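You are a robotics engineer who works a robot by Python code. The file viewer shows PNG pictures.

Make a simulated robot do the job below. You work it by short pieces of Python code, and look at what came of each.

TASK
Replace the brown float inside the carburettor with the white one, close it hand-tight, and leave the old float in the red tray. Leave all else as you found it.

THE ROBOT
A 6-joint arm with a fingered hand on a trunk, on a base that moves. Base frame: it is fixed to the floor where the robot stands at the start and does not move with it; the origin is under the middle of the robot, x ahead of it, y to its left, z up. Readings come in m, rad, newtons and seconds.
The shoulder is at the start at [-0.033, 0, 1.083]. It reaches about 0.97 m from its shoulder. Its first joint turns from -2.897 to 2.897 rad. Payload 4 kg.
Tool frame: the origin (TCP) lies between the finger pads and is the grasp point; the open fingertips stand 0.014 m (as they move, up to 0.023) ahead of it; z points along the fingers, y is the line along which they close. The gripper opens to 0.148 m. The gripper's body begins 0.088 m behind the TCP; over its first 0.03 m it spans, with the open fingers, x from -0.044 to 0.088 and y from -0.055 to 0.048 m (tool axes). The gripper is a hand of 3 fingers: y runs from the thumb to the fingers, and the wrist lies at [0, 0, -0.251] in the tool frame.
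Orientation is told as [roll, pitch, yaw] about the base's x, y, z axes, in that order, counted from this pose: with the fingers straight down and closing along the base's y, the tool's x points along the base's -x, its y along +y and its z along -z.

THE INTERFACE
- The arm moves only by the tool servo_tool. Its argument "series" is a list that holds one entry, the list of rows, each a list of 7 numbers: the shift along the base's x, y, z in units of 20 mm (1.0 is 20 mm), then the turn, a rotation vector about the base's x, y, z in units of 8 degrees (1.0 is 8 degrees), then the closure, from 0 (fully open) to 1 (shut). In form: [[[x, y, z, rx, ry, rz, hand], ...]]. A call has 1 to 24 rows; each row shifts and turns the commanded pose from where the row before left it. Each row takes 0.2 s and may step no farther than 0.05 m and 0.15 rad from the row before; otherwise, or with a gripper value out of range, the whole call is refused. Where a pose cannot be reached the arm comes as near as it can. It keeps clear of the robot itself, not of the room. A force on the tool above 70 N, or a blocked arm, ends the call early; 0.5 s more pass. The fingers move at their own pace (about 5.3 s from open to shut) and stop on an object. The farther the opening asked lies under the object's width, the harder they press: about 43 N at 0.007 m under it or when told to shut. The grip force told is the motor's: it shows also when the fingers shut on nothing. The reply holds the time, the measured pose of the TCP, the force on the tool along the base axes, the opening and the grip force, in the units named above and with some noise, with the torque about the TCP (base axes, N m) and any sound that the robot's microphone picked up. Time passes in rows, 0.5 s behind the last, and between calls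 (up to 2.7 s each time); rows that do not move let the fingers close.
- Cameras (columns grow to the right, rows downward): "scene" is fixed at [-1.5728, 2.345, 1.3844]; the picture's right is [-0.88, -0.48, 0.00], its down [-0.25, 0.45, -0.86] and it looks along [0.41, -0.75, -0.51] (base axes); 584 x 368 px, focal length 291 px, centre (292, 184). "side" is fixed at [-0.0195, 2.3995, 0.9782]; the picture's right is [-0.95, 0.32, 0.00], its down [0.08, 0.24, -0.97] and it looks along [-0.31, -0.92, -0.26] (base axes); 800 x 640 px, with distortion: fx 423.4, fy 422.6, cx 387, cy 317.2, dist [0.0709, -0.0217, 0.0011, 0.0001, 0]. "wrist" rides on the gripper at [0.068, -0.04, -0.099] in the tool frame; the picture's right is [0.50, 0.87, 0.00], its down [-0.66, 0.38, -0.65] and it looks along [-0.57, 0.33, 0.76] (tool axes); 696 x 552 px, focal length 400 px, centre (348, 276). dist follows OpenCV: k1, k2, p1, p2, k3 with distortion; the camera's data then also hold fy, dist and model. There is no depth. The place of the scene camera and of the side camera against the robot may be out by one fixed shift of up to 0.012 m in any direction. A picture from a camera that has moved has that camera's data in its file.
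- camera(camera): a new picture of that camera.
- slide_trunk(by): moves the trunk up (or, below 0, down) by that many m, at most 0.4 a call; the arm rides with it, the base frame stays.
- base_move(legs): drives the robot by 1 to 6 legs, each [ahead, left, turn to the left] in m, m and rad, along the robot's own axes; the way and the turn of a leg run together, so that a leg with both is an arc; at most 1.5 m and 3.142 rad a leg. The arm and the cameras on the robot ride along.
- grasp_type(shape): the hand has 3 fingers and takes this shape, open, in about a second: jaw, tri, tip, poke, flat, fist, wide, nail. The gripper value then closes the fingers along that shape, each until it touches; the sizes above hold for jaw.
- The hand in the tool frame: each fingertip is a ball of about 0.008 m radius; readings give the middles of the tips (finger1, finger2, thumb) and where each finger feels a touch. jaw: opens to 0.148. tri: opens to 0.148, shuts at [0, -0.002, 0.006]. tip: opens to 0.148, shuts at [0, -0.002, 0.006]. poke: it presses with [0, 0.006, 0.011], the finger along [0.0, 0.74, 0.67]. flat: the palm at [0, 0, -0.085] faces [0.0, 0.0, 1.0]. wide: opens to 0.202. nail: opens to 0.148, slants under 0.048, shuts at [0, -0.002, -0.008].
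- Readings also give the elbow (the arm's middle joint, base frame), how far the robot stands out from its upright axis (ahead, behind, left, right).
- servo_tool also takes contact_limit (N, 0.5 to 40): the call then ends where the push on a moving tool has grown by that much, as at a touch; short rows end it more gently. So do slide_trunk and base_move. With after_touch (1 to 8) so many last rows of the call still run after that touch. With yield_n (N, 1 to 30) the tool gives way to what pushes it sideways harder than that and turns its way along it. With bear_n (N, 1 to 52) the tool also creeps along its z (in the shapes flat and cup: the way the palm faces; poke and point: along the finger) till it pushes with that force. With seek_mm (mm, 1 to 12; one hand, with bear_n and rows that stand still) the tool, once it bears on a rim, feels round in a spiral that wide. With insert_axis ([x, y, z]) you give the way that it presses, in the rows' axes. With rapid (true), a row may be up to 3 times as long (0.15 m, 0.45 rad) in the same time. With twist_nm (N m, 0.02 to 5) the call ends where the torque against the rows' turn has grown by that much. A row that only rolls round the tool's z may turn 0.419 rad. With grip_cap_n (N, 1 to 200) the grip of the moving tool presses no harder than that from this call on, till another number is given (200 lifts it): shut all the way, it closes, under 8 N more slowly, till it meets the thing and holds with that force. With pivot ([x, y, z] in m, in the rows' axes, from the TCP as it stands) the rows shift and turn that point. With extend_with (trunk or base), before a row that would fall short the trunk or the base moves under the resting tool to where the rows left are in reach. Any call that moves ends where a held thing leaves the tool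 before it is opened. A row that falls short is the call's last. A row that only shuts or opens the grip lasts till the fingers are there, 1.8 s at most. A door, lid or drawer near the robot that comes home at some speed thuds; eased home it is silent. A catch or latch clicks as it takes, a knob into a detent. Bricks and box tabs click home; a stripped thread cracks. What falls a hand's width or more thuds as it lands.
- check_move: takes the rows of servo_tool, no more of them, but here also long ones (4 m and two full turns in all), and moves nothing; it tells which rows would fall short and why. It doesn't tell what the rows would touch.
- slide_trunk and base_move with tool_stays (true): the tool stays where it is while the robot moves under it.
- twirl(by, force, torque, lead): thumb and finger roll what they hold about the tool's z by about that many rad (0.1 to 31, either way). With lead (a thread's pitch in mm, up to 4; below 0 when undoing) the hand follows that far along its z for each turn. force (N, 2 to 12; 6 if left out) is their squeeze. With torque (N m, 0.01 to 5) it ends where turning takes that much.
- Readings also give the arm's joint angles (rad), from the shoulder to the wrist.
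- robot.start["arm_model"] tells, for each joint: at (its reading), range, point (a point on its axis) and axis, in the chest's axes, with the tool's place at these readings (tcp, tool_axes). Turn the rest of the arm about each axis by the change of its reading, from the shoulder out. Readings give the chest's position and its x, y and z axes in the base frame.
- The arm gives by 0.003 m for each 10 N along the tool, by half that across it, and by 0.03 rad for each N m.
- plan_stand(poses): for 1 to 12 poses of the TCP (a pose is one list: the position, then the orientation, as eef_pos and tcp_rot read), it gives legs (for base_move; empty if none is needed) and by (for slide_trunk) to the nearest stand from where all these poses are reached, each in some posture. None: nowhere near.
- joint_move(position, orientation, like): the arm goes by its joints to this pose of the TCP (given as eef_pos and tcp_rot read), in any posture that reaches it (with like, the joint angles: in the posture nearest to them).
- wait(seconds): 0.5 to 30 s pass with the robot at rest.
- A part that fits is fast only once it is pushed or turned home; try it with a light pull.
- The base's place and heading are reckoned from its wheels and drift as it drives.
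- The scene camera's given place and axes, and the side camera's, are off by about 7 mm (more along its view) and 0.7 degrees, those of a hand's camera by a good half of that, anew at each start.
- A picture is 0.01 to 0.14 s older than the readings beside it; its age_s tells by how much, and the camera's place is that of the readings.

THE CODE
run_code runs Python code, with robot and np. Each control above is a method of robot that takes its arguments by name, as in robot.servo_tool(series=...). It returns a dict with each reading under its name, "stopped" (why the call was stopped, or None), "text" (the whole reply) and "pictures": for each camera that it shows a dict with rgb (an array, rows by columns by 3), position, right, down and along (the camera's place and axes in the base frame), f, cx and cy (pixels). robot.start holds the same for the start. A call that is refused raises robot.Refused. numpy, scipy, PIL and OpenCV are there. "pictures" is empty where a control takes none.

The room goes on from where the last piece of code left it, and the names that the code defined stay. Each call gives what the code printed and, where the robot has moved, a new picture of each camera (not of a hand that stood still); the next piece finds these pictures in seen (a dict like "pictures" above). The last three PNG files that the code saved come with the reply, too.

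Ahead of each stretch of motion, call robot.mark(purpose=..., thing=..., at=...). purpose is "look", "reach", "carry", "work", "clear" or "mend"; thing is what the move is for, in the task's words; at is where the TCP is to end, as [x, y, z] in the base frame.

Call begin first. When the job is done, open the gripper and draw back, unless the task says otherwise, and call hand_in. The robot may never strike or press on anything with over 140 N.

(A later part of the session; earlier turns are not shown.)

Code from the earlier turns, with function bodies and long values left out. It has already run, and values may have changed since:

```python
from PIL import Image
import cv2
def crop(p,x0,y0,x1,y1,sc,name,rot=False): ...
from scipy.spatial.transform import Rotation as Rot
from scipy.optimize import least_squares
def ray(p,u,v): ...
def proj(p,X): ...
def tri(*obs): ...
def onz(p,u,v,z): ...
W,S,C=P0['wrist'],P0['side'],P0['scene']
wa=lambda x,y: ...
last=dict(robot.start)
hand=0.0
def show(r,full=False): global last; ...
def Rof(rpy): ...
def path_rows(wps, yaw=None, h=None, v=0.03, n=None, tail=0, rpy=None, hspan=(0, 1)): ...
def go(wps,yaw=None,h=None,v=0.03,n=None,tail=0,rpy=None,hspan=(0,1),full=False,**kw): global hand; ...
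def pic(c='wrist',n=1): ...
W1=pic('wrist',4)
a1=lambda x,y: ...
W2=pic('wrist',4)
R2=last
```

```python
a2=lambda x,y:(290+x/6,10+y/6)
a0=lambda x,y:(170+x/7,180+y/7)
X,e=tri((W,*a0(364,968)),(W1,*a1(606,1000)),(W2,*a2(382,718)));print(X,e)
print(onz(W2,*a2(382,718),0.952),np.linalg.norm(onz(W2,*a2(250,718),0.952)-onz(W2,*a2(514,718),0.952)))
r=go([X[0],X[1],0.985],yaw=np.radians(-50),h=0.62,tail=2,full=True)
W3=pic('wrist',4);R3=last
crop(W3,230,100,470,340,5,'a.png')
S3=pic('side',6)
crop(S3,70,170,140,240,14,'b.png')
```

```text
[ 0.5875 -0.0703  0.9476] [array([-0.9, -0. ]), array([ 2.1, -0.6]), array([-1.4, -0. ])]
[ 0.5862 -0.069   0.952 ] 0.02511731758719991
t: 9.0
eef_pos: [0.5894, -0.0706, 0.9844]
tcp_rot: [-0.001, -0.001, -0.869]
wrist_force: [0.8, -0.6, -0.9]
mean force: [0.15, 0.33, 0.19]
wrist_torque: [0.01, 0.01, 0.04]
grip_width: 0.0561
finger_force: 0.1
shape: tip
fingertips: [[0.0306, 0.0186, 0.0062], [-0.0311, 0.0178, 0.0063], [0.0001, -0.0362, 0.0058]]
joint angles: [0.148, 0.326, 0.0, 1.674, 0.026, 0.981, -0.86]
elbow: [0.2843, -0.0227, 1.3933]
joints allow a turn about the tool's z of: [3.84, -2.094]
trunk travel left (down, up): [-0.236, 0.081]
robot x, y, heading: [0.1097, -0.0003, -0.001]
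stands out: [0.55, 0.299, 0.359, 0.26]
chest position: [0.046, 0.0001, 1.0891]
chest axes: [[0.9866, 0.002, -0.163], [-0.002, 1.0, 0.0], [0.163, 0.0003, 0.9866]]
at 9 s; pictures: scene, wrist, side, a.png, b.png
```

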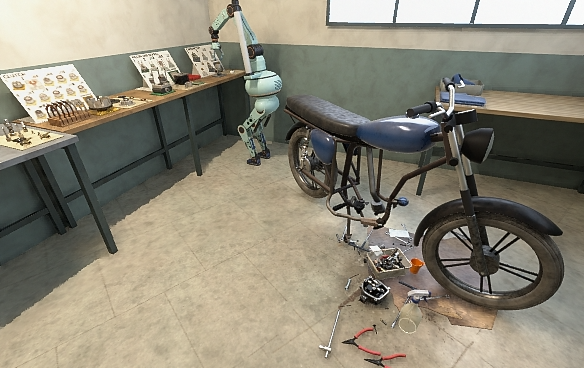

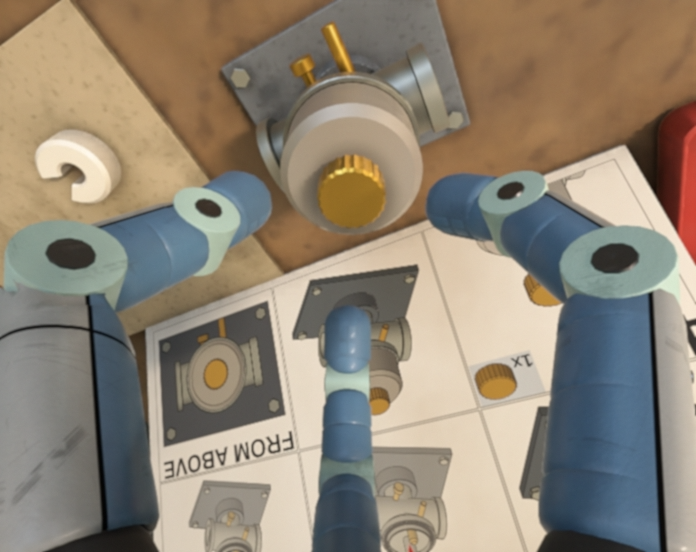

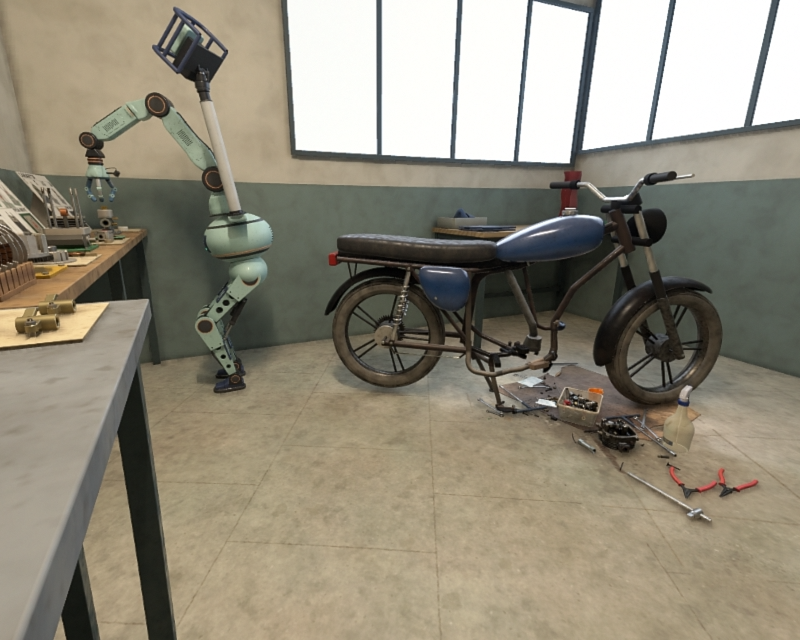

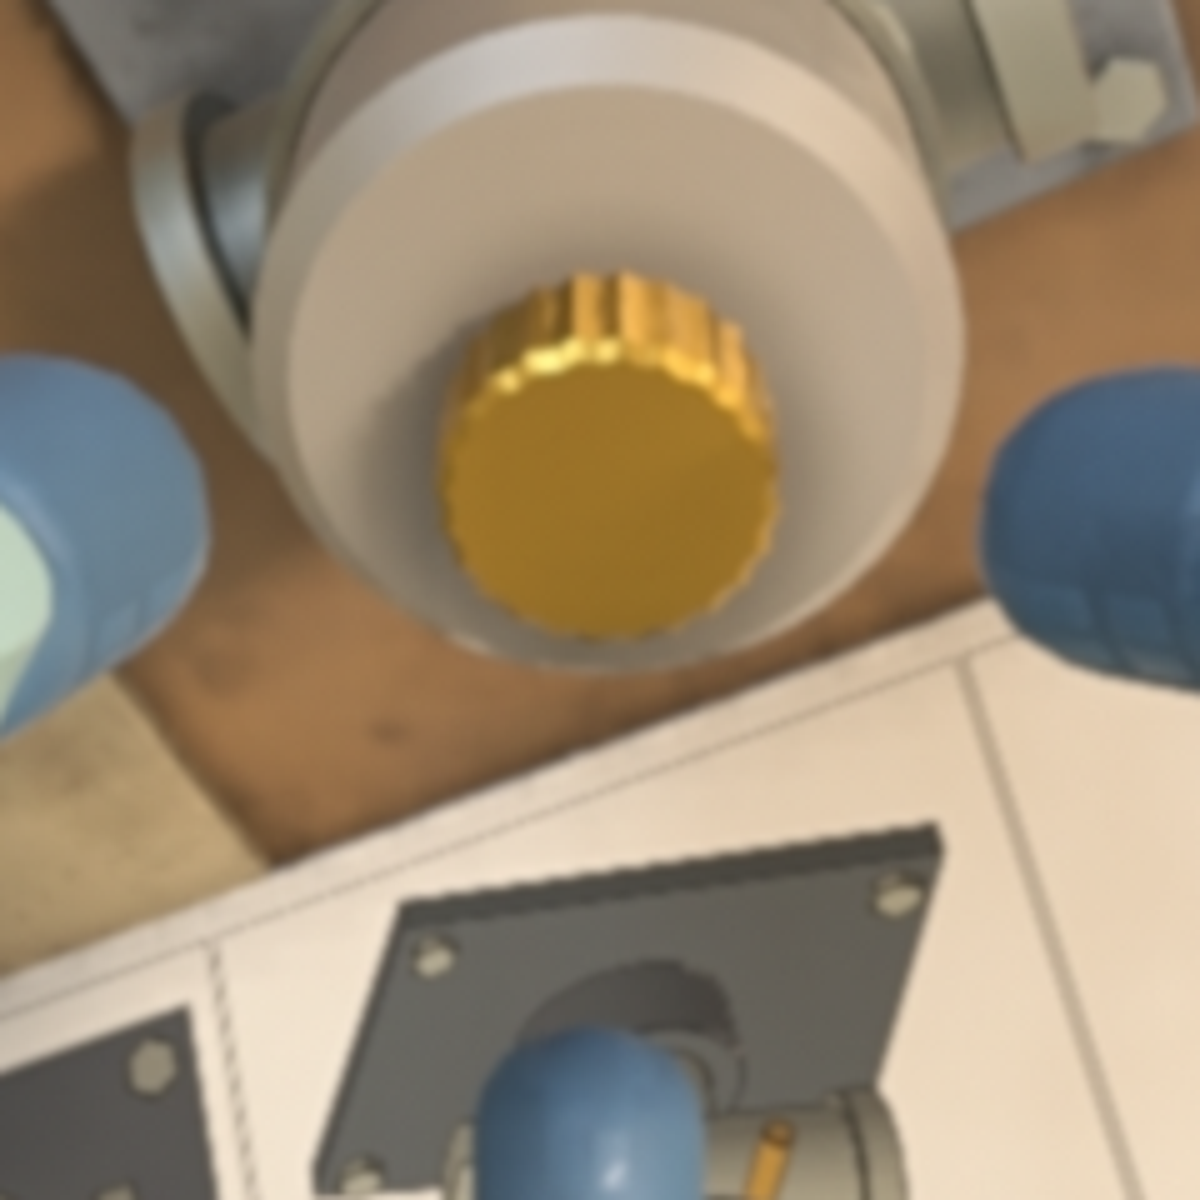

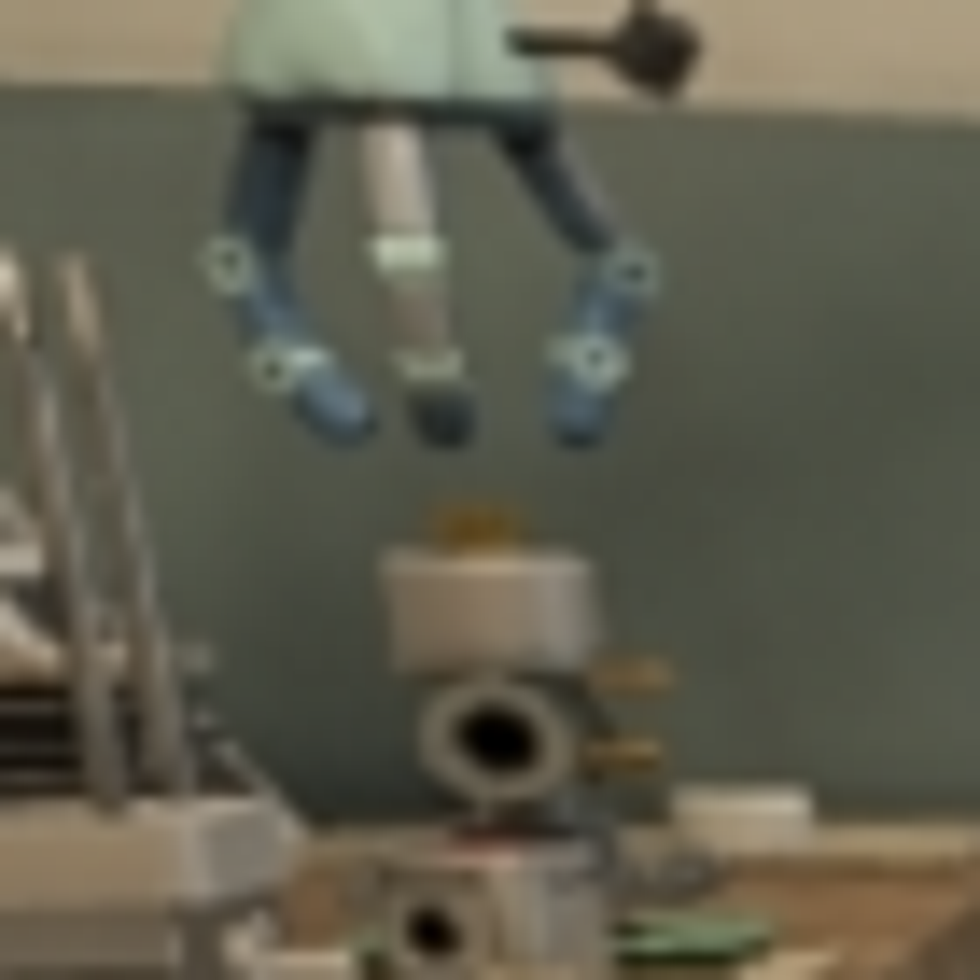

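```python
RT0=np.diag([-1.,1,-1])
def toolR(r): return Rof(r['tcp_rot']).as_matrix()@RT0
def pic(c='wrist',n=1):
    rr=[robot.camera(camera=c) for _ in range(n)];rs=[r['pictures'][c] for r in rr]
    p=dict(rs[-1]);p['rgb']=np.mean([r['rgb'].astype(float) for r in rs],0).round().astype(np.uint8)
    for k in ('position','right','down','along'): p[k]=np.mean([r[k] for r in rs],0)
    p['raw']=[{k:v for k,v in r.items() if k!='pictures'} for r in rr];p['poss']=[r['position'] for r in rs]
    return p
Wt=pic('wrist',3);print(Wt['raw'][0]['text'],Wt['poss'])
for p,r in ((W,robot.start),(W2,R2),(W3,R3)):
    Rt=toolR(r);print(Rt.T@(p['position']-r['eef_pos']),Rt.T@np.c_[p['right'],p['down'],p['along']])
def overlay(p,curves,box,sc,name):
    x0,y0,x1,y1=box
    im=np.array(Image.fromarray(p['rgb']).crop(box).resize((int((x1-x0)*sc),int((y1-y0)*sc)),Image.BICUBIC))
    cols=[(255,0,0),(0,255,0),(0,255,255),(255,0,255),(0,0,255),(255,255,0)]
    for i,c in enumerate(curves):
        uv=(proj(p,c)-[x0,y0])*sc
        for u in uv: cv2.circle(im,(int(round(u[0]-.5)),int(round(u[1]-.5))),2,cols[i%6],-1)
    Image.fromarray(im).save(name)
th=np.linspace(0,2*np.pi,60,endpoint=False)
def circ(c,r,th=th): return np.array(c)+r*np.c_[np.cos(th),np.sin(th),0*th]
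def sph(p,c,r):
    d=c-p['position'];D=np.linalg.norm(d);d/=D;a=np.cross(d,[0,0,1.]);a/=np.linalg.norm(a);b=np.cross(d,a)
    return c-d*r*r/D+r*np.sqrt(1-r*r/D/D)*(np.outer(np.cos(th),a)+np.outer(np.sin(th),b))
tips=lambda r:np.array(r['eef_pos'])+np.array(r['fingertips'])@toolR(r).T
overlay(W3,[sph(W3,c,0.008) for c in tips(R3)],(180,150,520,390),4,'a.png')
overlay(W2,[sph(W2,c,0.008) for c in tips(R2)],(0,60,696,440),2,'b.png')
```

```text
taken [array([ 0.5143, -0.0449,  1.0847]), array([ 0.5143, -0.0449,  1.0847]), array([ 0.5143, -0.0449,  1.0847])]
[ 0.0699 -0.0388 -0.1003] [[ 0.4993 -0.6548 -0.5673]
 [ 0.8664  0.3778  0.3266]
 [ 0.0005 -0.6546  0.756 ]]
[ 0.0678 -0.0389 -0.0985] [[ 0.4996 -0.6557 -0.5662]
 [ 0.8663  0.38    0.3244]
 [ 0.0024 -0.6525  0.7577]]
[ 0.068  -0.0409 -0.1003] [[ 0.4994 -0.656  -0.5659]
 [ 0.8663  0.3776  0.3268]
 [-0.0006 -0.6534  0.7569]]
at 9 s; pictures: a.png, b.png
```

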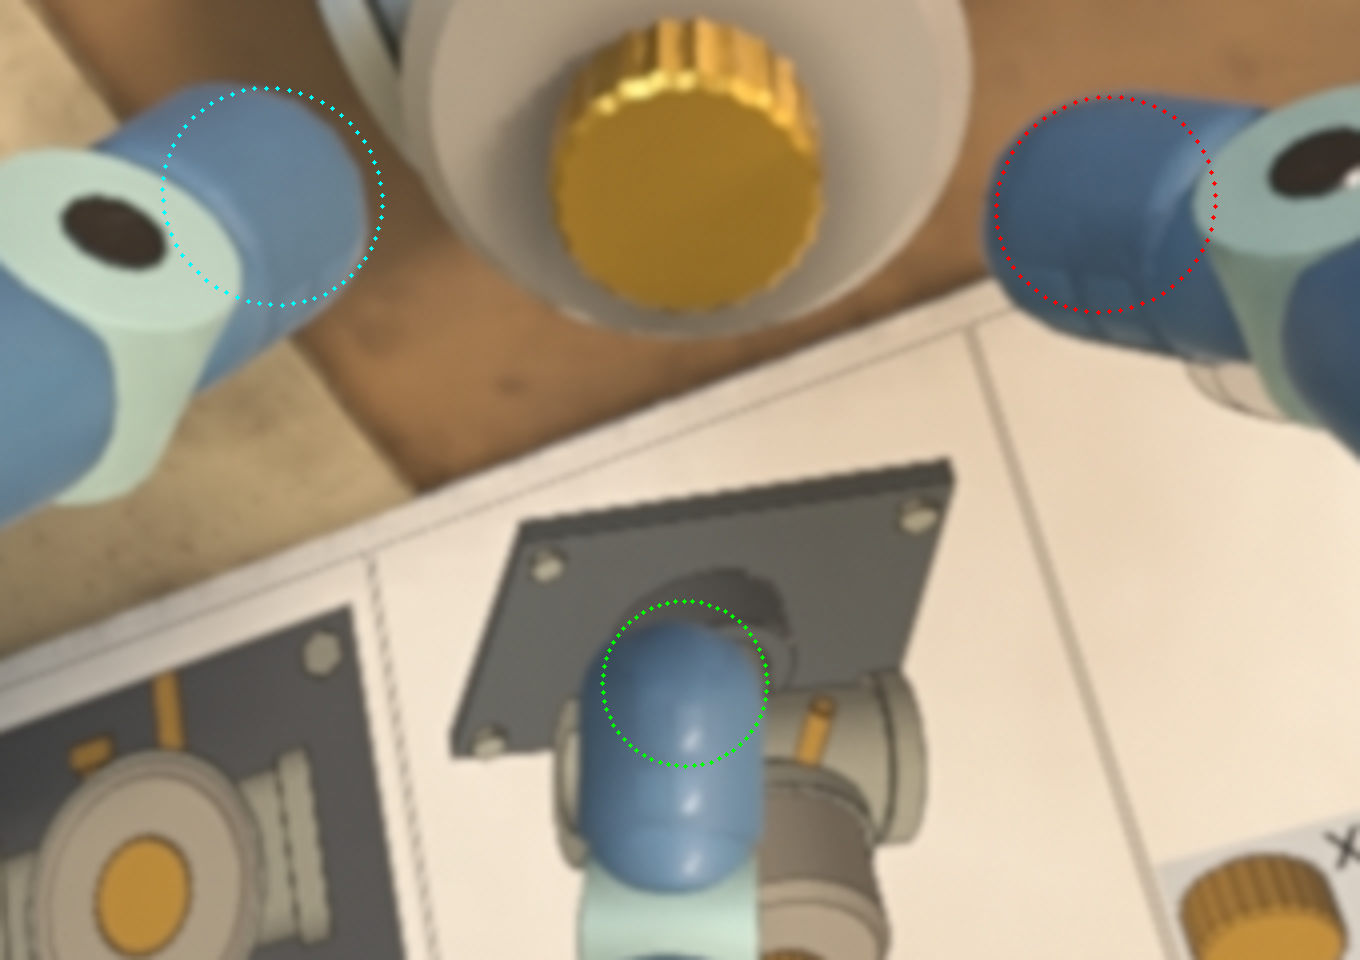

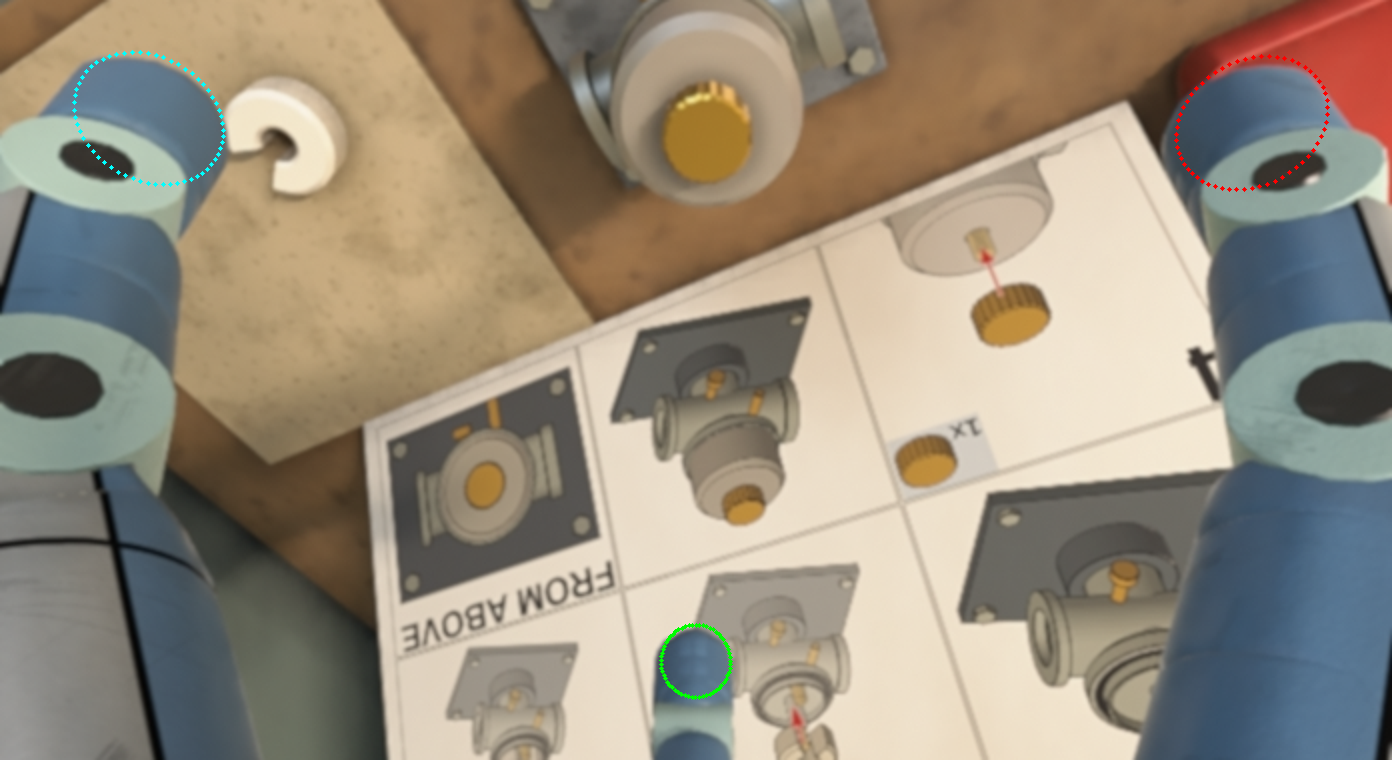

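```python
CO=np.array([0.0685,-0.0395,-0.0993])
el=np.arcsin(0.7565)
al=np.array([-np.cos(el)*np.cos(np.pi/6),np.cos(el)*0.5,np.sin(el)]);ri=np.array([0.5,np.cos(np.pi/6),0]);RC=np.c_[ri,np.cross(al,ri),al]
def camR(p): 
    U,_,Vt=np.linalg.svd(np.c_[p['right'],p['down'],p['along']]);return U@Vt
def tcp_of(p):
    Rt=camR(p)@RC.T;return p['position']-Rt@CO,Rot.from_matrix(Rt@RT0).as_euler('xyz')
for p in (W,W1,W2,W3): print(tcp_of(p))
def corr(p,x,base=None):
    q=dict(p);R=camR(p);pos=p['position']+R@x[:3];R=R@Rot.from_rotvec(x[3:6]).as_matrix()
    if base is not None:
        Rz=Rot.from_euler('z',base[2]).as_matrix();pos=Rz@pos+[base[0],base[1],0];R=Rz@R
    q['position']=pos;q['right'],q['down'],q['along']=R.T;return q
def rect(p,O,A,B,n,m,res):
    g=O+np.arange(n)[None,:,None]*res*A+np.arange(m)[:,None,None]*res*B
    uv=proj(p,g.reshape(-1,3)).reshape(m,n,2).astype(np.float32)-0.5
    return cv2.remap(p['rgb'],uv[...,0],uv[...,1],cv2.INTER_CUBIC)
# sheet plane
c1=tri((W1,563,213),(W2,563,111),(W3,624,145))[0];c2=tri((W1,230,331),(W2,181,272),(W3,145,327))[0];c3=tri((W1,502,517),(W2,488,466))[0]
A=(c2-c1)/np.linalg.norm(c2-c1);B=c3-c1;B-=A*(B@A);B/=np.linalg.norm(B);print(c1,c2,c3,A,B)
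planes=[(c1-0.01*A-0.01*B,A,B,660,560,0.0005),(np.array([0.44,-0.42,0.822]),np.array([0,1.,0]),np.array([1.,0,0]),700,300,0.001)]
def fingmask(im):
    im=im.astype(int);return cv2.dilate((((im[...,2]-im[...,0])>5)|(im.sum(2)<20)).astype(np.uint8),np.ones((5,5)))
def tracks(views,ref,planes=planes,hw=20,sr=14,thr=0.88):
    T=[]
    for O,A,B,n,m,res in planes:
        ims=[rect(p,O,A,B,n,m,res) for p in views];gs=[cv2.GaussianBlur(cv2.cvtColor(i,cv2.COLOR_RGB2GRAY).astype(np.float32),(0,0),1.0) for i in ims]
        gs=[g-cv2.GaussianBlur(g,(0,0),8) for g in gs];ms=[fingmask(i) for i in ims]
        for c in cv2.goodFeaturesToTrack(gs[ref],300,0.0005,22,blockSize=9)[:,0].astype(int):
            x,y=c
            if min(x,y)<hw+sr or x>=n-hw-sr or y>=m-hw-sr or ms[ref][y-hw:y+hw+1,x-hw:x+hw+1].any(): continue
            t=gs[ref][y-hw:y+hw+1,x-hw:x+hw+1];ob={}
            for j,g in enumerate(gs):
                if ms[j][y-hw:y+hw+1,x-hw:x+hw+1].any(): continue
                s=cv2.matchTemplate(g[y-hw-sr:y+hw+sr+1,x-hw-sr:x+hw+sr+1],t,cv2.TM_CCOEFF_NORMED);_,mx,_,(i,k)=cv2.minMaxLoc(s)
                if mx<thr or not(0<i<2*sr and 0<k<2*sr): continue
                dx=.5*(s[k,i-1]-s[k,i+1])/(s[k,i-1]-2*s[k,i]+s[k,i+1]);dy=.5*(s[k-1,i]-s[k+1,i])/(s[k-1,i]-2*s[k,i]+s[k+1,i])
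                ob[j]=proj(views[j],O+A*res*(x+i-sr+dx)+B*res*(y+k-sr+dy))[0]
            if len(ob)>=2: T.append(ob)
    return T
def tri2(vs,ob):
    A=np.zeros((3,3));b=np.zeros(3)
    for j,uv in ob.items():
        o,d=ray(vs[j],*uv);M=np.eye(3)-np.outer(d,d);A+=M;b+=M@o
    X=np.linalg.solve(A,b);return X,np.concatenate([proj(vs[j],X)[0]-uv for j,uv in ob.items()])
views=[W,W1,W2,W3];T=tracks(views,1);print(len(T),[sum(j in o for o in T) for j in range(4)])
def mk(x): return [corr(p,x,x[6:9] if i<2 else None) for i,p in enumerate(views)]
def res(x):
    vs=mk(x);return np.concatenate([tri2(vs,o)[1]/0.3 for o in T]+[x/np.array([.003]*3+[.005]*3+[.003,.003,.005])])
sol=least_squares(res,np.zeros(9),loss='soft_l1',x_scale=0.003);XC=sol.x
print(XC,np.sqrt(np.diag(np.linalg.inv(sol.jac.T@sol.jac))),np.median(abs(res(0*XC)))*.3,np.median(abs(sol.fun))*.3)
vs=mk(XC);a3=lambda x,y:(230+x/5,100+y/5)
print(tri2(vs,{0:a0(364,968),1:a1(606,1000),2:a2(382,720),3:a3(609,503)}))
print(tri2(vs,{0:a0(260,185),1:a1(132,470),2:(269.5,57.5),3:(240,77)}))
zs=np.array([tri2(vs,o)[0] for o in T if len(o)>2]);print(zs[(zs[:,0]<0.66)])
```

```text
(array([ 0.3384, -0.0678,  1.1231]), array([0.001 , 0.0001, 0.0003]))
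(array([ 0.4693, -0.0709,  1.0803]), array([-0.0036,  0.0018, -0.8729]))
(array([ 0.579 , -0.0693,  1.0799]), array([-0.0041, -0.0005, -0.8694]))
(array([ 0.5886, -0.0718,  0.9854]), array([-0.0008, -0.0001, -0.8697]))
[0.6761 0.0896 0.8273] [ 0.7244 -0.3336  0.819 ] [ 0.8205 -0.0485  1.0472] [ 0.1132 -0.9934 -0.0195] [0.4964 0.0396 0.8672]
179 [144, 179, 151, 64]
[-0.0007  0.0032  0.0021 -0.0029 -0.0245  0.0308  0.0019  0.0049  0.0028] [0.0003 0.0032 0.0033 0.0005 0.004  0.0051 0.0001 0.0008 0.0005] 0.6518351336213186 0.09258427358454924
(array([ 0.5892, -0.0741,  0.9533]), array([-0.233 , -0.1198,  0.1455,  0.5325, -0.0505,  0.0225,  0.4203,
       -1.2089]))
(array([ 0.5541, -0.1285,  0.8373]), array([ 0.1462, -0.0531, -0.0709,  0.0504,  0.2562, -0.3148, -0.3423,
        0.6089]))
[[ 0.5515 -0.1287  0.8338]
 [ 0.5964 -0.1893  0.8298]
 [ 0.5501 -0.1833  0.8277]
 [ 0.6506 -0.1795  0.8302]
 [ 0.6473 -0.2032  0.832 ]
 [ 0.6186 -0.1984  0.8313]
 [ 0.5659 -0.2093  0.8308]
 [ 0.5566 -0.157   0.8273]
 [ 0.5775 -0.1684  0.8259]
 [ 0.5443 -0.2178  0.8298]
 [ 0.5968 -0.2129  0.8315]
 [ 0.62    0.0068  0.8303]
 [ 0.6468  0.0294  0.8268]
 [ 0.6469  0.0543  0.8267]
 [ 0.6162 -0.1748  0.8317]]
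at 9 s; pictures: none, as the robot has not moved
```

```python
def pert(p,e):
    t,_=tcp_of(p);Rr=Rot.from_rotvec(e[3:6]).as_matrix();q=dict(p)
    q['position']=t+Rr@(p['position']-t)+e[:3];q['right'],q['down'],q['along']=(Rr@camR(p)).T;return q
TOOLCAM=dict(position=CO,right=RC[:,0],down=RC[:,1],along=RC[:,2],f=399.5,cx=348.,cy=276.)
anch=[(np.array([0.0312,0.018,0.006]),[-2.5,2]),(np.array([-0.0312,0.018,0.006]),[-2,3]),(np.array([0,-0.036,0.006]),[-2.5,1]),(np.array([0.071,0.041,0.006]),[-3,3]),(np.array([-0.071,0.041,0.006]),[-1.5,0]),(np.array([0,-0.082,0.006]),[0,2])]
def fastres(vs,T):
    n=len(T);A=np.zeros((n,3,3));b=np.zeros((n,3));idx=[]
    for j,p in enumerate(vs):
        I=np.array([i for i,o in enumerate(T) if j in o],int)
        if not len(I): continue
        uv=np.array([T[i][j] for i in I]);d=p['along']+np.outer((uv[:,0]-p['cx'])/p['f'],p['right'])+np.outer((uv[:,1]-p['cy'])/p['f'],p['down']);d/=np.linalg.norm(d,axis=1)[:,None]
        M=np.eye(3)-d[:,:,None]*d[:,None,:];A[I]+=M;b[I]+=M@p['position'];idx.append((p,I,uv))
    X=np.linalg.solve(A,b[...,None])[...,0]
    return X,np.concatenate([(proj(p,X[I])-uv).ravel() for p,I,uv in idx])
def mk(x): return [corr(pert(p,x[9+6*i:15+6*i]),x,x[6:9] if i<2 else None) for i,p in enumerate(views)]
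def res(x):
    tc=corr(TOOLCAM,x)
    return np.concatenate([fastres(mk(x),T)[1]/0.3,x/np.array([.003]*3+[.005]*3+[.003,.003,.005]+([.0007]*3+[.002]*3)*len(views))]+[(proj(tc,a)[0]-proj(TOOLCAM,a)[0]-d)/2.5 for a,d in anch])
sol=least_squares(res,np.zeros(9+6*len(views)),loss='soft_l1',f_scale=2,x_scale=0.003);XC=sol.x
print(XC[:9],np.sqrt(np.diag(np.linalg.inv(sol.jac.T@sol.jac)))[:9],np.median(abs(sol.fun))*.3);print(XC[9:].reshape(-1,6))
vs=mk(XC)
NUT,e=tri2(vs,{0:a0(364,968),1:a1(606,1000),2:a2(382,720),3:a3(609,503)});print(NUT,e)
print(tri2(vs,{0:a0(260,185),1:a1(132,470),2:(269.5,57.5),3:(240,77)}))
zs=np.array([tri2(vs,o)[0] for o in T if len(o)>2]);print(zs[(zs[:,0]<0.66)][:,2])
def model(N): return [circ(N,0.0125),circ(N-[0,0,0.012],0.0125),circ(N-[0,0,0.012],0.026),circ(N-[0,0,0.015],0.029),circ(N-[0,0,0.045],0.029)]
overlay(vs[1],model(NUT),(340,180,460,300),8,'a.png');overlay(vs[3],model(NUT),(260,60,450,250),6,'b.png');overlay(vs[0],model(NUT),(180,240,280,340),9,'c.png')
```

```text
[ 0.0007 -0.0009 -0.0007 -0.003  -0.0013  0.0001  0.0016 -0.0004  0.0032] [0.0006 0.0004 0.0006 0.0022 0.0032 0.003  0.0013 0.0014 0.0019] 0.0697545283895522
[[ 0.0007 -0.0005 -0.0001  0.0002  0.0003 -0.0003]
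 [-0.0006  0.0005  0.0003  0.0005  0.0005  0.0003]
 [-0.0001 -0.0003  0.0005  0.0009 -0.0011 -0.0001]
 [-0.      0.0004 -0.0007 -0.0023 -0.0001 -0.0005]]
[ 0.5872 -0.069   0.9501] [-0.1891 -0.0355  0.2042  0.1621  0.1016  0.0242 -0.1289 -0.5697]
(array([ 0.5534, -0.1256,  0.8336]), array([ 0.1786,  0.0073, -0.0932, -0.112 ,  0.1446, -0.4421, -0.2462,
        1.0083]))
[0.8301 0.8259 0.8242 0.8261 0.828  0.8274 0.8274 0.8236 0.8223 0.8272
 0.8227 0.828  0.8277 0.8261 0.8222 0.8221 0.8277]
at 9 s; pictures: a.png, b.png, c.png
```

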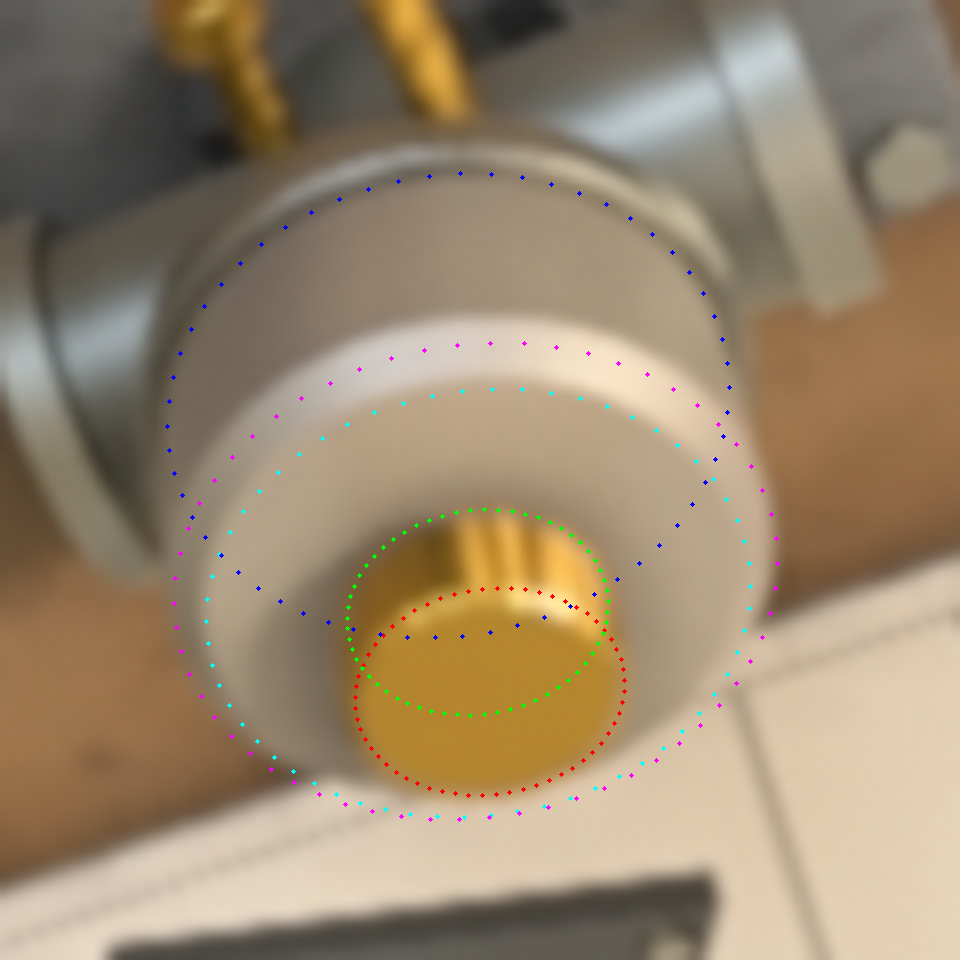

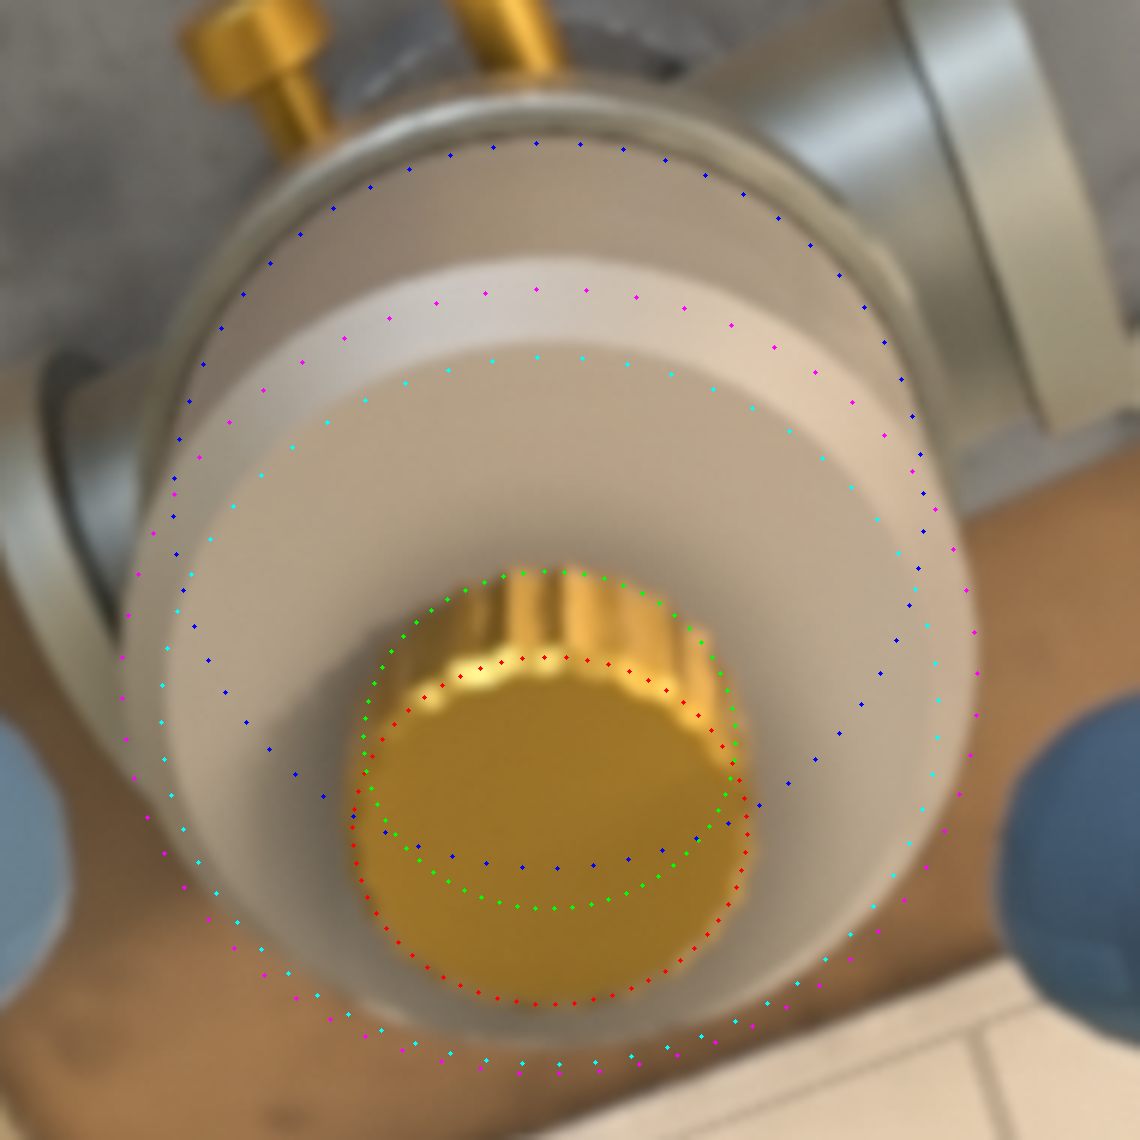

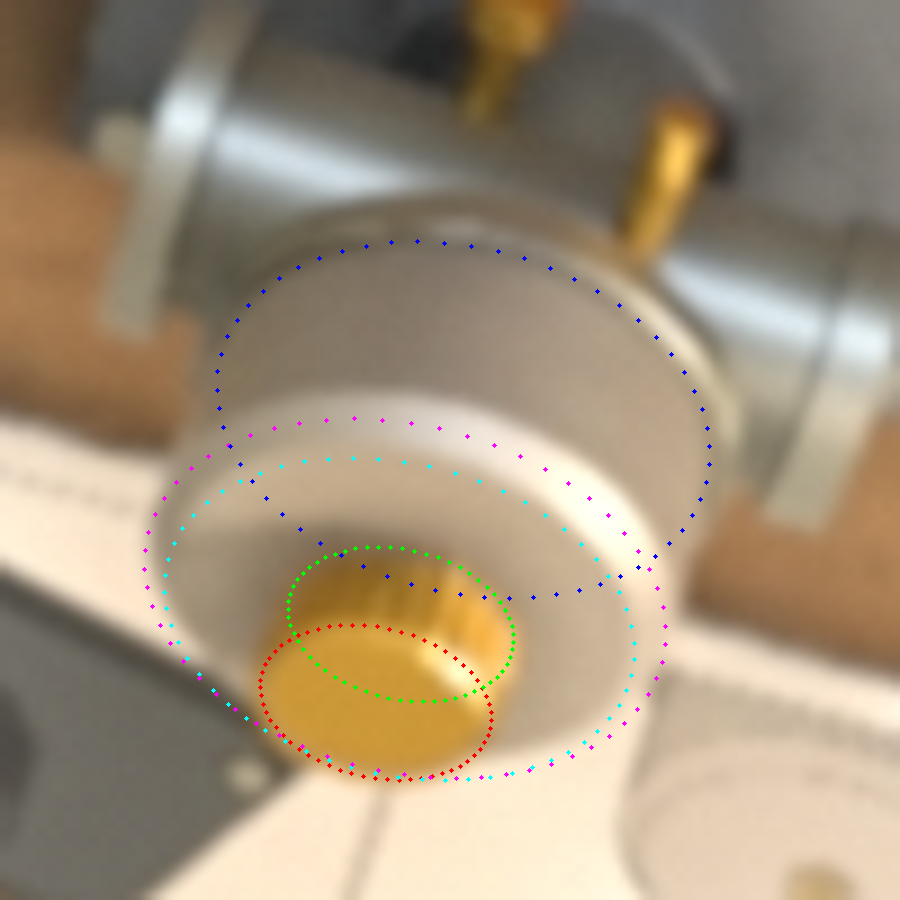

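```python
cmd=np.array([0.5886,-0.0713,0.9849]);crot=np.array([-0.002,0,-0.870])
def path_rows(wps,yaw=None,h=None,v=0.03,n=None,tail=0,rpy=None,hspan=(0,1),rspan=(0,1)):
    pts=np.vstack([cmd]+[np.array(w,float) for w in wps])
    seg=np.linalg.norm(np.diff(pts,axis=0),axis=1)+1e-9;cum=np.r_[0,np.cumsum(seg)];L=cum[-1]
    if rpy is None: rpy=crot if yaw is None else [0,0,yaw]
    rv=(Rof(rpy)*Rof(crot).inv()).as_rotvec()
    h1=hand if h is None else h
    if n is None: n=int(np.clip(np.ceil(max(L/v*1.4,np.linalg.norm(rv)/0.14*1.4/(rspan[1]-rspan[0]),abs(h1-hand)*26,2)),2,24-tail))
    t=np.linspace(0,1,n+1);ease=lambda t:0.25*t+0.75*(3*t*t-2*t**3);s=ease(t)
    sr=ease(np.clip((t-rspan[0])/(rspan[1]-rspan[0]),0,1))
    P=np.c_[[np.interp(s*L,cum,pts[:,i]) for i in range(3)]].T
    hs=hand+(h1-hand)*np.clip((t-hspan[0])/(hspan[1]-hspan[0]),0,1)
    rows=[list((P[i+1]-P[i])/0.02)+list(rv*(sr[i+1]-sr[i])/np.radians(8))+[float(hs[i+1])] for i in range(n)]
    rows+=[[0]*6+[h1]]*tail
    return [[float(x) for x in r] for r in rows],h1,pts[-1],np.array(rpy,float)
def sync():
    global cmd,crot
    t,o=tcp_of(pic());cmd=(t+np.array(last['eef_pos']))/2;crot=(o+np.array(last['tcp_rot']))/2;print('sync',cmd,crot)
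def go(wps,yaw=None,h=None,v=0.03,n=None,tail=0,rpy=None,hspan=(0,1),rspan=(0,1),full=False,**kw):
    global hand,cmd,crot
    if np.ndim(wps[0])==0: wps=[wps]
    rows,h1,c,o=path_rows(wps,yaw,h,v,n,tail,rpy,hspan,rspan)
    r=robot.servo_tool(series=[rows],**kw);hand=h1;cmd=c;crot=o
    show(r,full)
    if r['stopped'] or 'bear_n' in kw: sync()
    else: print(' err',np.array(r['eef_pos'])-cmd)
    return r
H=lambda w:1-w/0.148
def cp(n=3): return corr(pic('wrist',n),XC)
YN=np.radians(-50)
AX=np.array([0.5868,-0.069])
r=go([*AX,0.952],yaw=YN,h=H(0.036),v=0.01,contact_limit=6)
if not r['stopped']:
    W4=cp()
    robot.mark(purpose='work',thing='brass nut on the carburettor',at=[*AX,0.958])
    r=show(robot.twirl(by=-6.28,force=10,lead=-1.0),True);sync()
    W5=cp()
    overlay(W4,model(NUT)[:2],(260,150,450,340),5,'a.png');overlay(W5,model(NUT)[:2],(260,150,450,340),5,'b.png')
```

```text
{'stopped': None, 'eef_pos': [0.5857, -0.0683, 0.9518], 'tcp_rot': [-0.003, -0.001, -0.88], 'wrist_force': [1.5, 0.8, -0.2], 'wrist_torque': [0.01, 0.04, 0.02], 'grip_width': 0.036, 'finger_force': 0.2}
 err [-0.0011  0.0007 -0.0002]
t: 38.4
eef_pos: [0.5854, -0.0682, 0.952]
tcp_rot: [0.0, 0.01, -0.878]
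wrist_force: [0.1, 0.5, -0.6]
mean force: [-0.15, 0.21, -0.38]
wrist_torque: [0.01, 0.01, 0.01]
grip_width: 0.0315
finger_force: 0.1
shape: tip
fingertips: [[0.02, 0.0125, 0.0061], [-0.02, 0.0123, 0.0059], [0.0005, -0.0241, 0.0059]]
joint angles: [0.147, 0.367, 0.0, 1.714, 0.038, 0.908, -0.862]
elbow: [0.295, -0.0253, 1.3857]
trunk travel left (down, up): [-0.236, 0.081]
robot x, y, heading: [0.1097, -0.0003, -0.001]
stands out: [0.54, 0.299, 0.359, 0.26]
chest position: [0.0461, 0.0001, 1.0891]
chest axes: [[0.9866, 0.002, -0.1631], [-0.002, 1.0, 0.0], [0.1631, 0.0003, 0.9866]]
fingers rolled: -6.283
strokes: 4
sync [ 0.5858 -0.0688  0.9521] [ 0.0002  0.01   -0.8767]
at 38 s; pictures: scene, wrist, side, a.png, b.png
```

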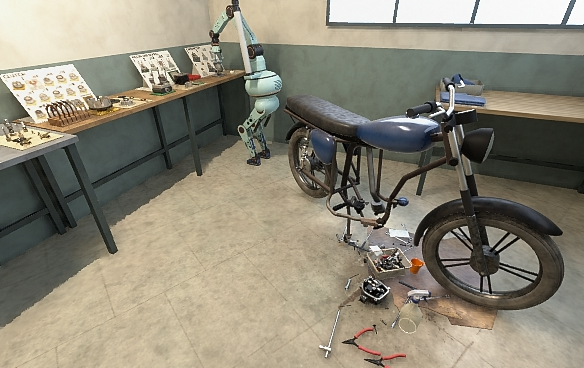

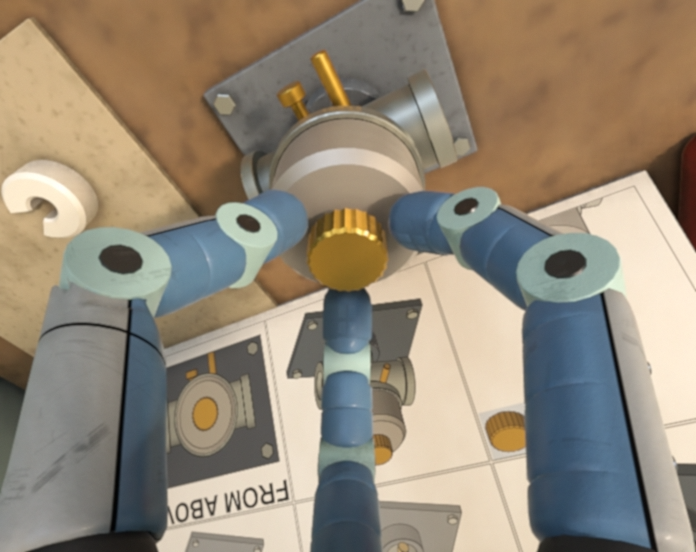

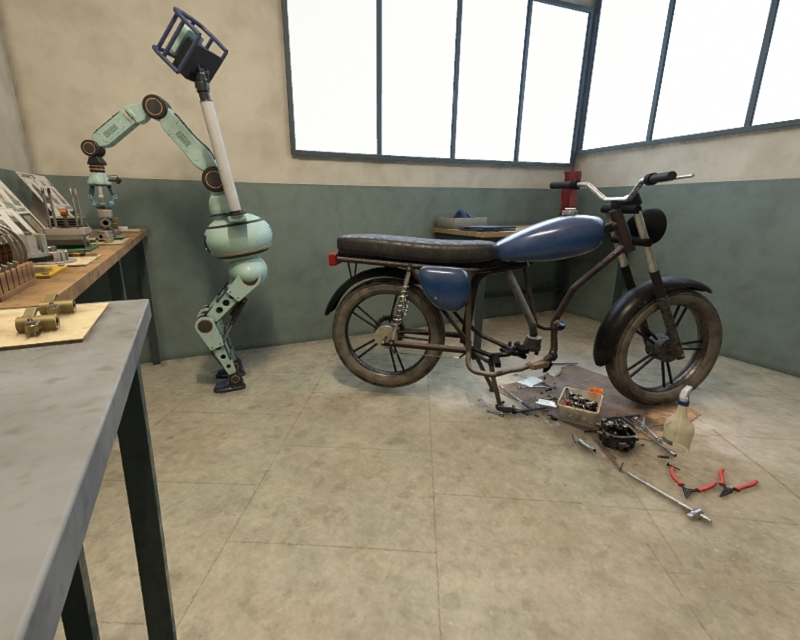

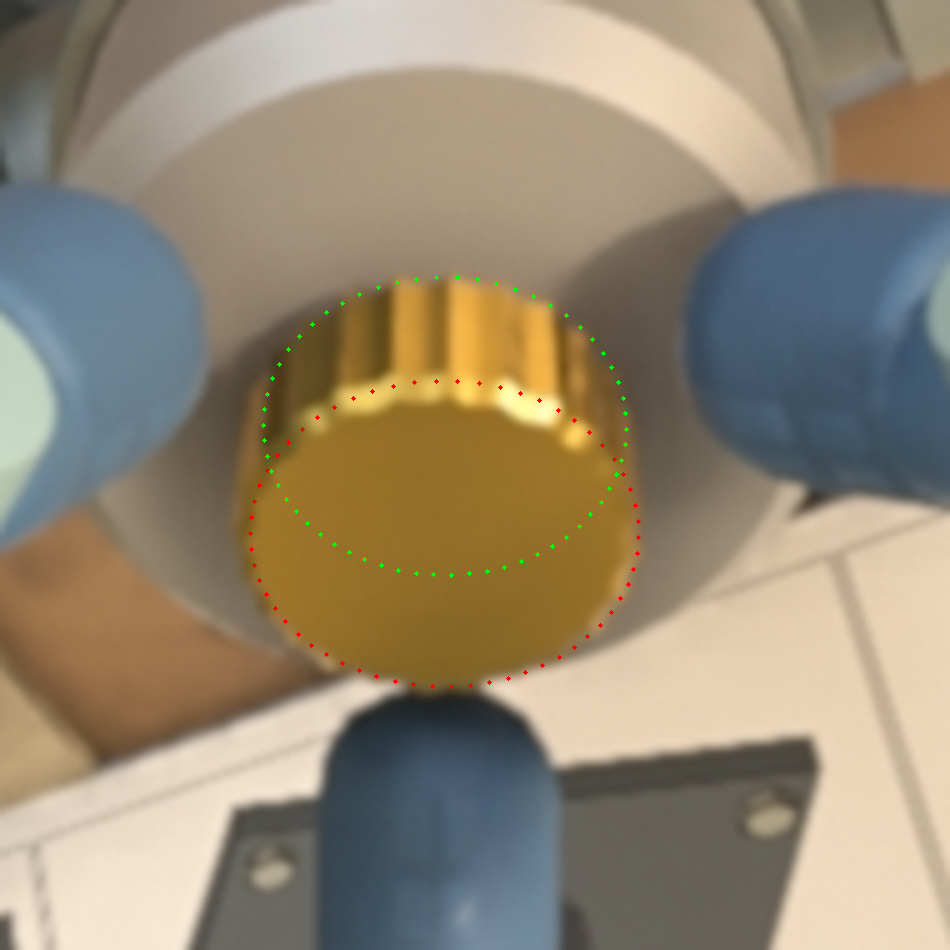

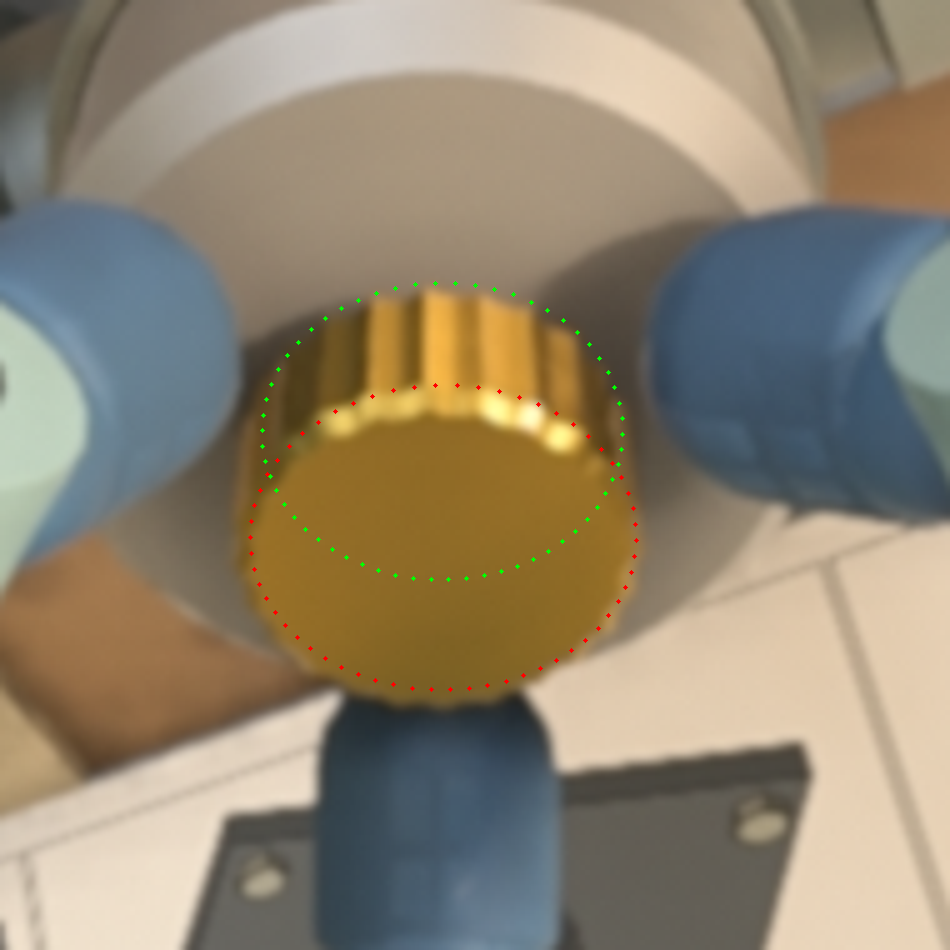

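```python
r=show(robot.twirl(by=-31,force=8,lead=-1.0),True);sync()
W6=cp();overlay(W6,model(NUT)[:2],(260,150,450,340),5,'a.png')
```

```text
t: 100.3
eef_pos: [0.5866, -0.0689, 0.9545]
tcp_rot: [0.004, 0.002, 0.875]
wrist_force: [-0.1, 0.5, 0.5]
mean force: [-0.04, -0.06, -0.15]
wrist_torque: [-0.02, -0.02, -0.04]
grip_width: 0.0306
finger_force: 0.0
shape: tip
fingertips: [[0.02, 0.0125, 0.0061], [-0.02, 0.0123, 0.0059], [0.0005, -0.0241, 0.0059]]
joint angles: [0.145, 0.363, 0.0, 1.71, 0.03, 0.909, -2.606]
elbow: [0.295, -0.0253, 1.3857]
trunk travel left (down, up): [-0.236, 0.081]
robot x, y, heading: [0.1097, -0.0003, -0.001]
stands out: [0.534, 0.299, 0.359, 0.26]
chest position: [0.046, 0.0001, 1.0891]
chest axes: [[0.9866, 0.002, -0.1631], [-0.002, 1.0, 0.0], [0.1631, 0.0003, 0.9866]]
fingers rolled: -17.453
strokes: 7
sync [ 0.5866 -0.0688  0.9553] [0.0036 0.002  0.8756]
at 100 s; pictures: scene, wrist, side, a.png
```

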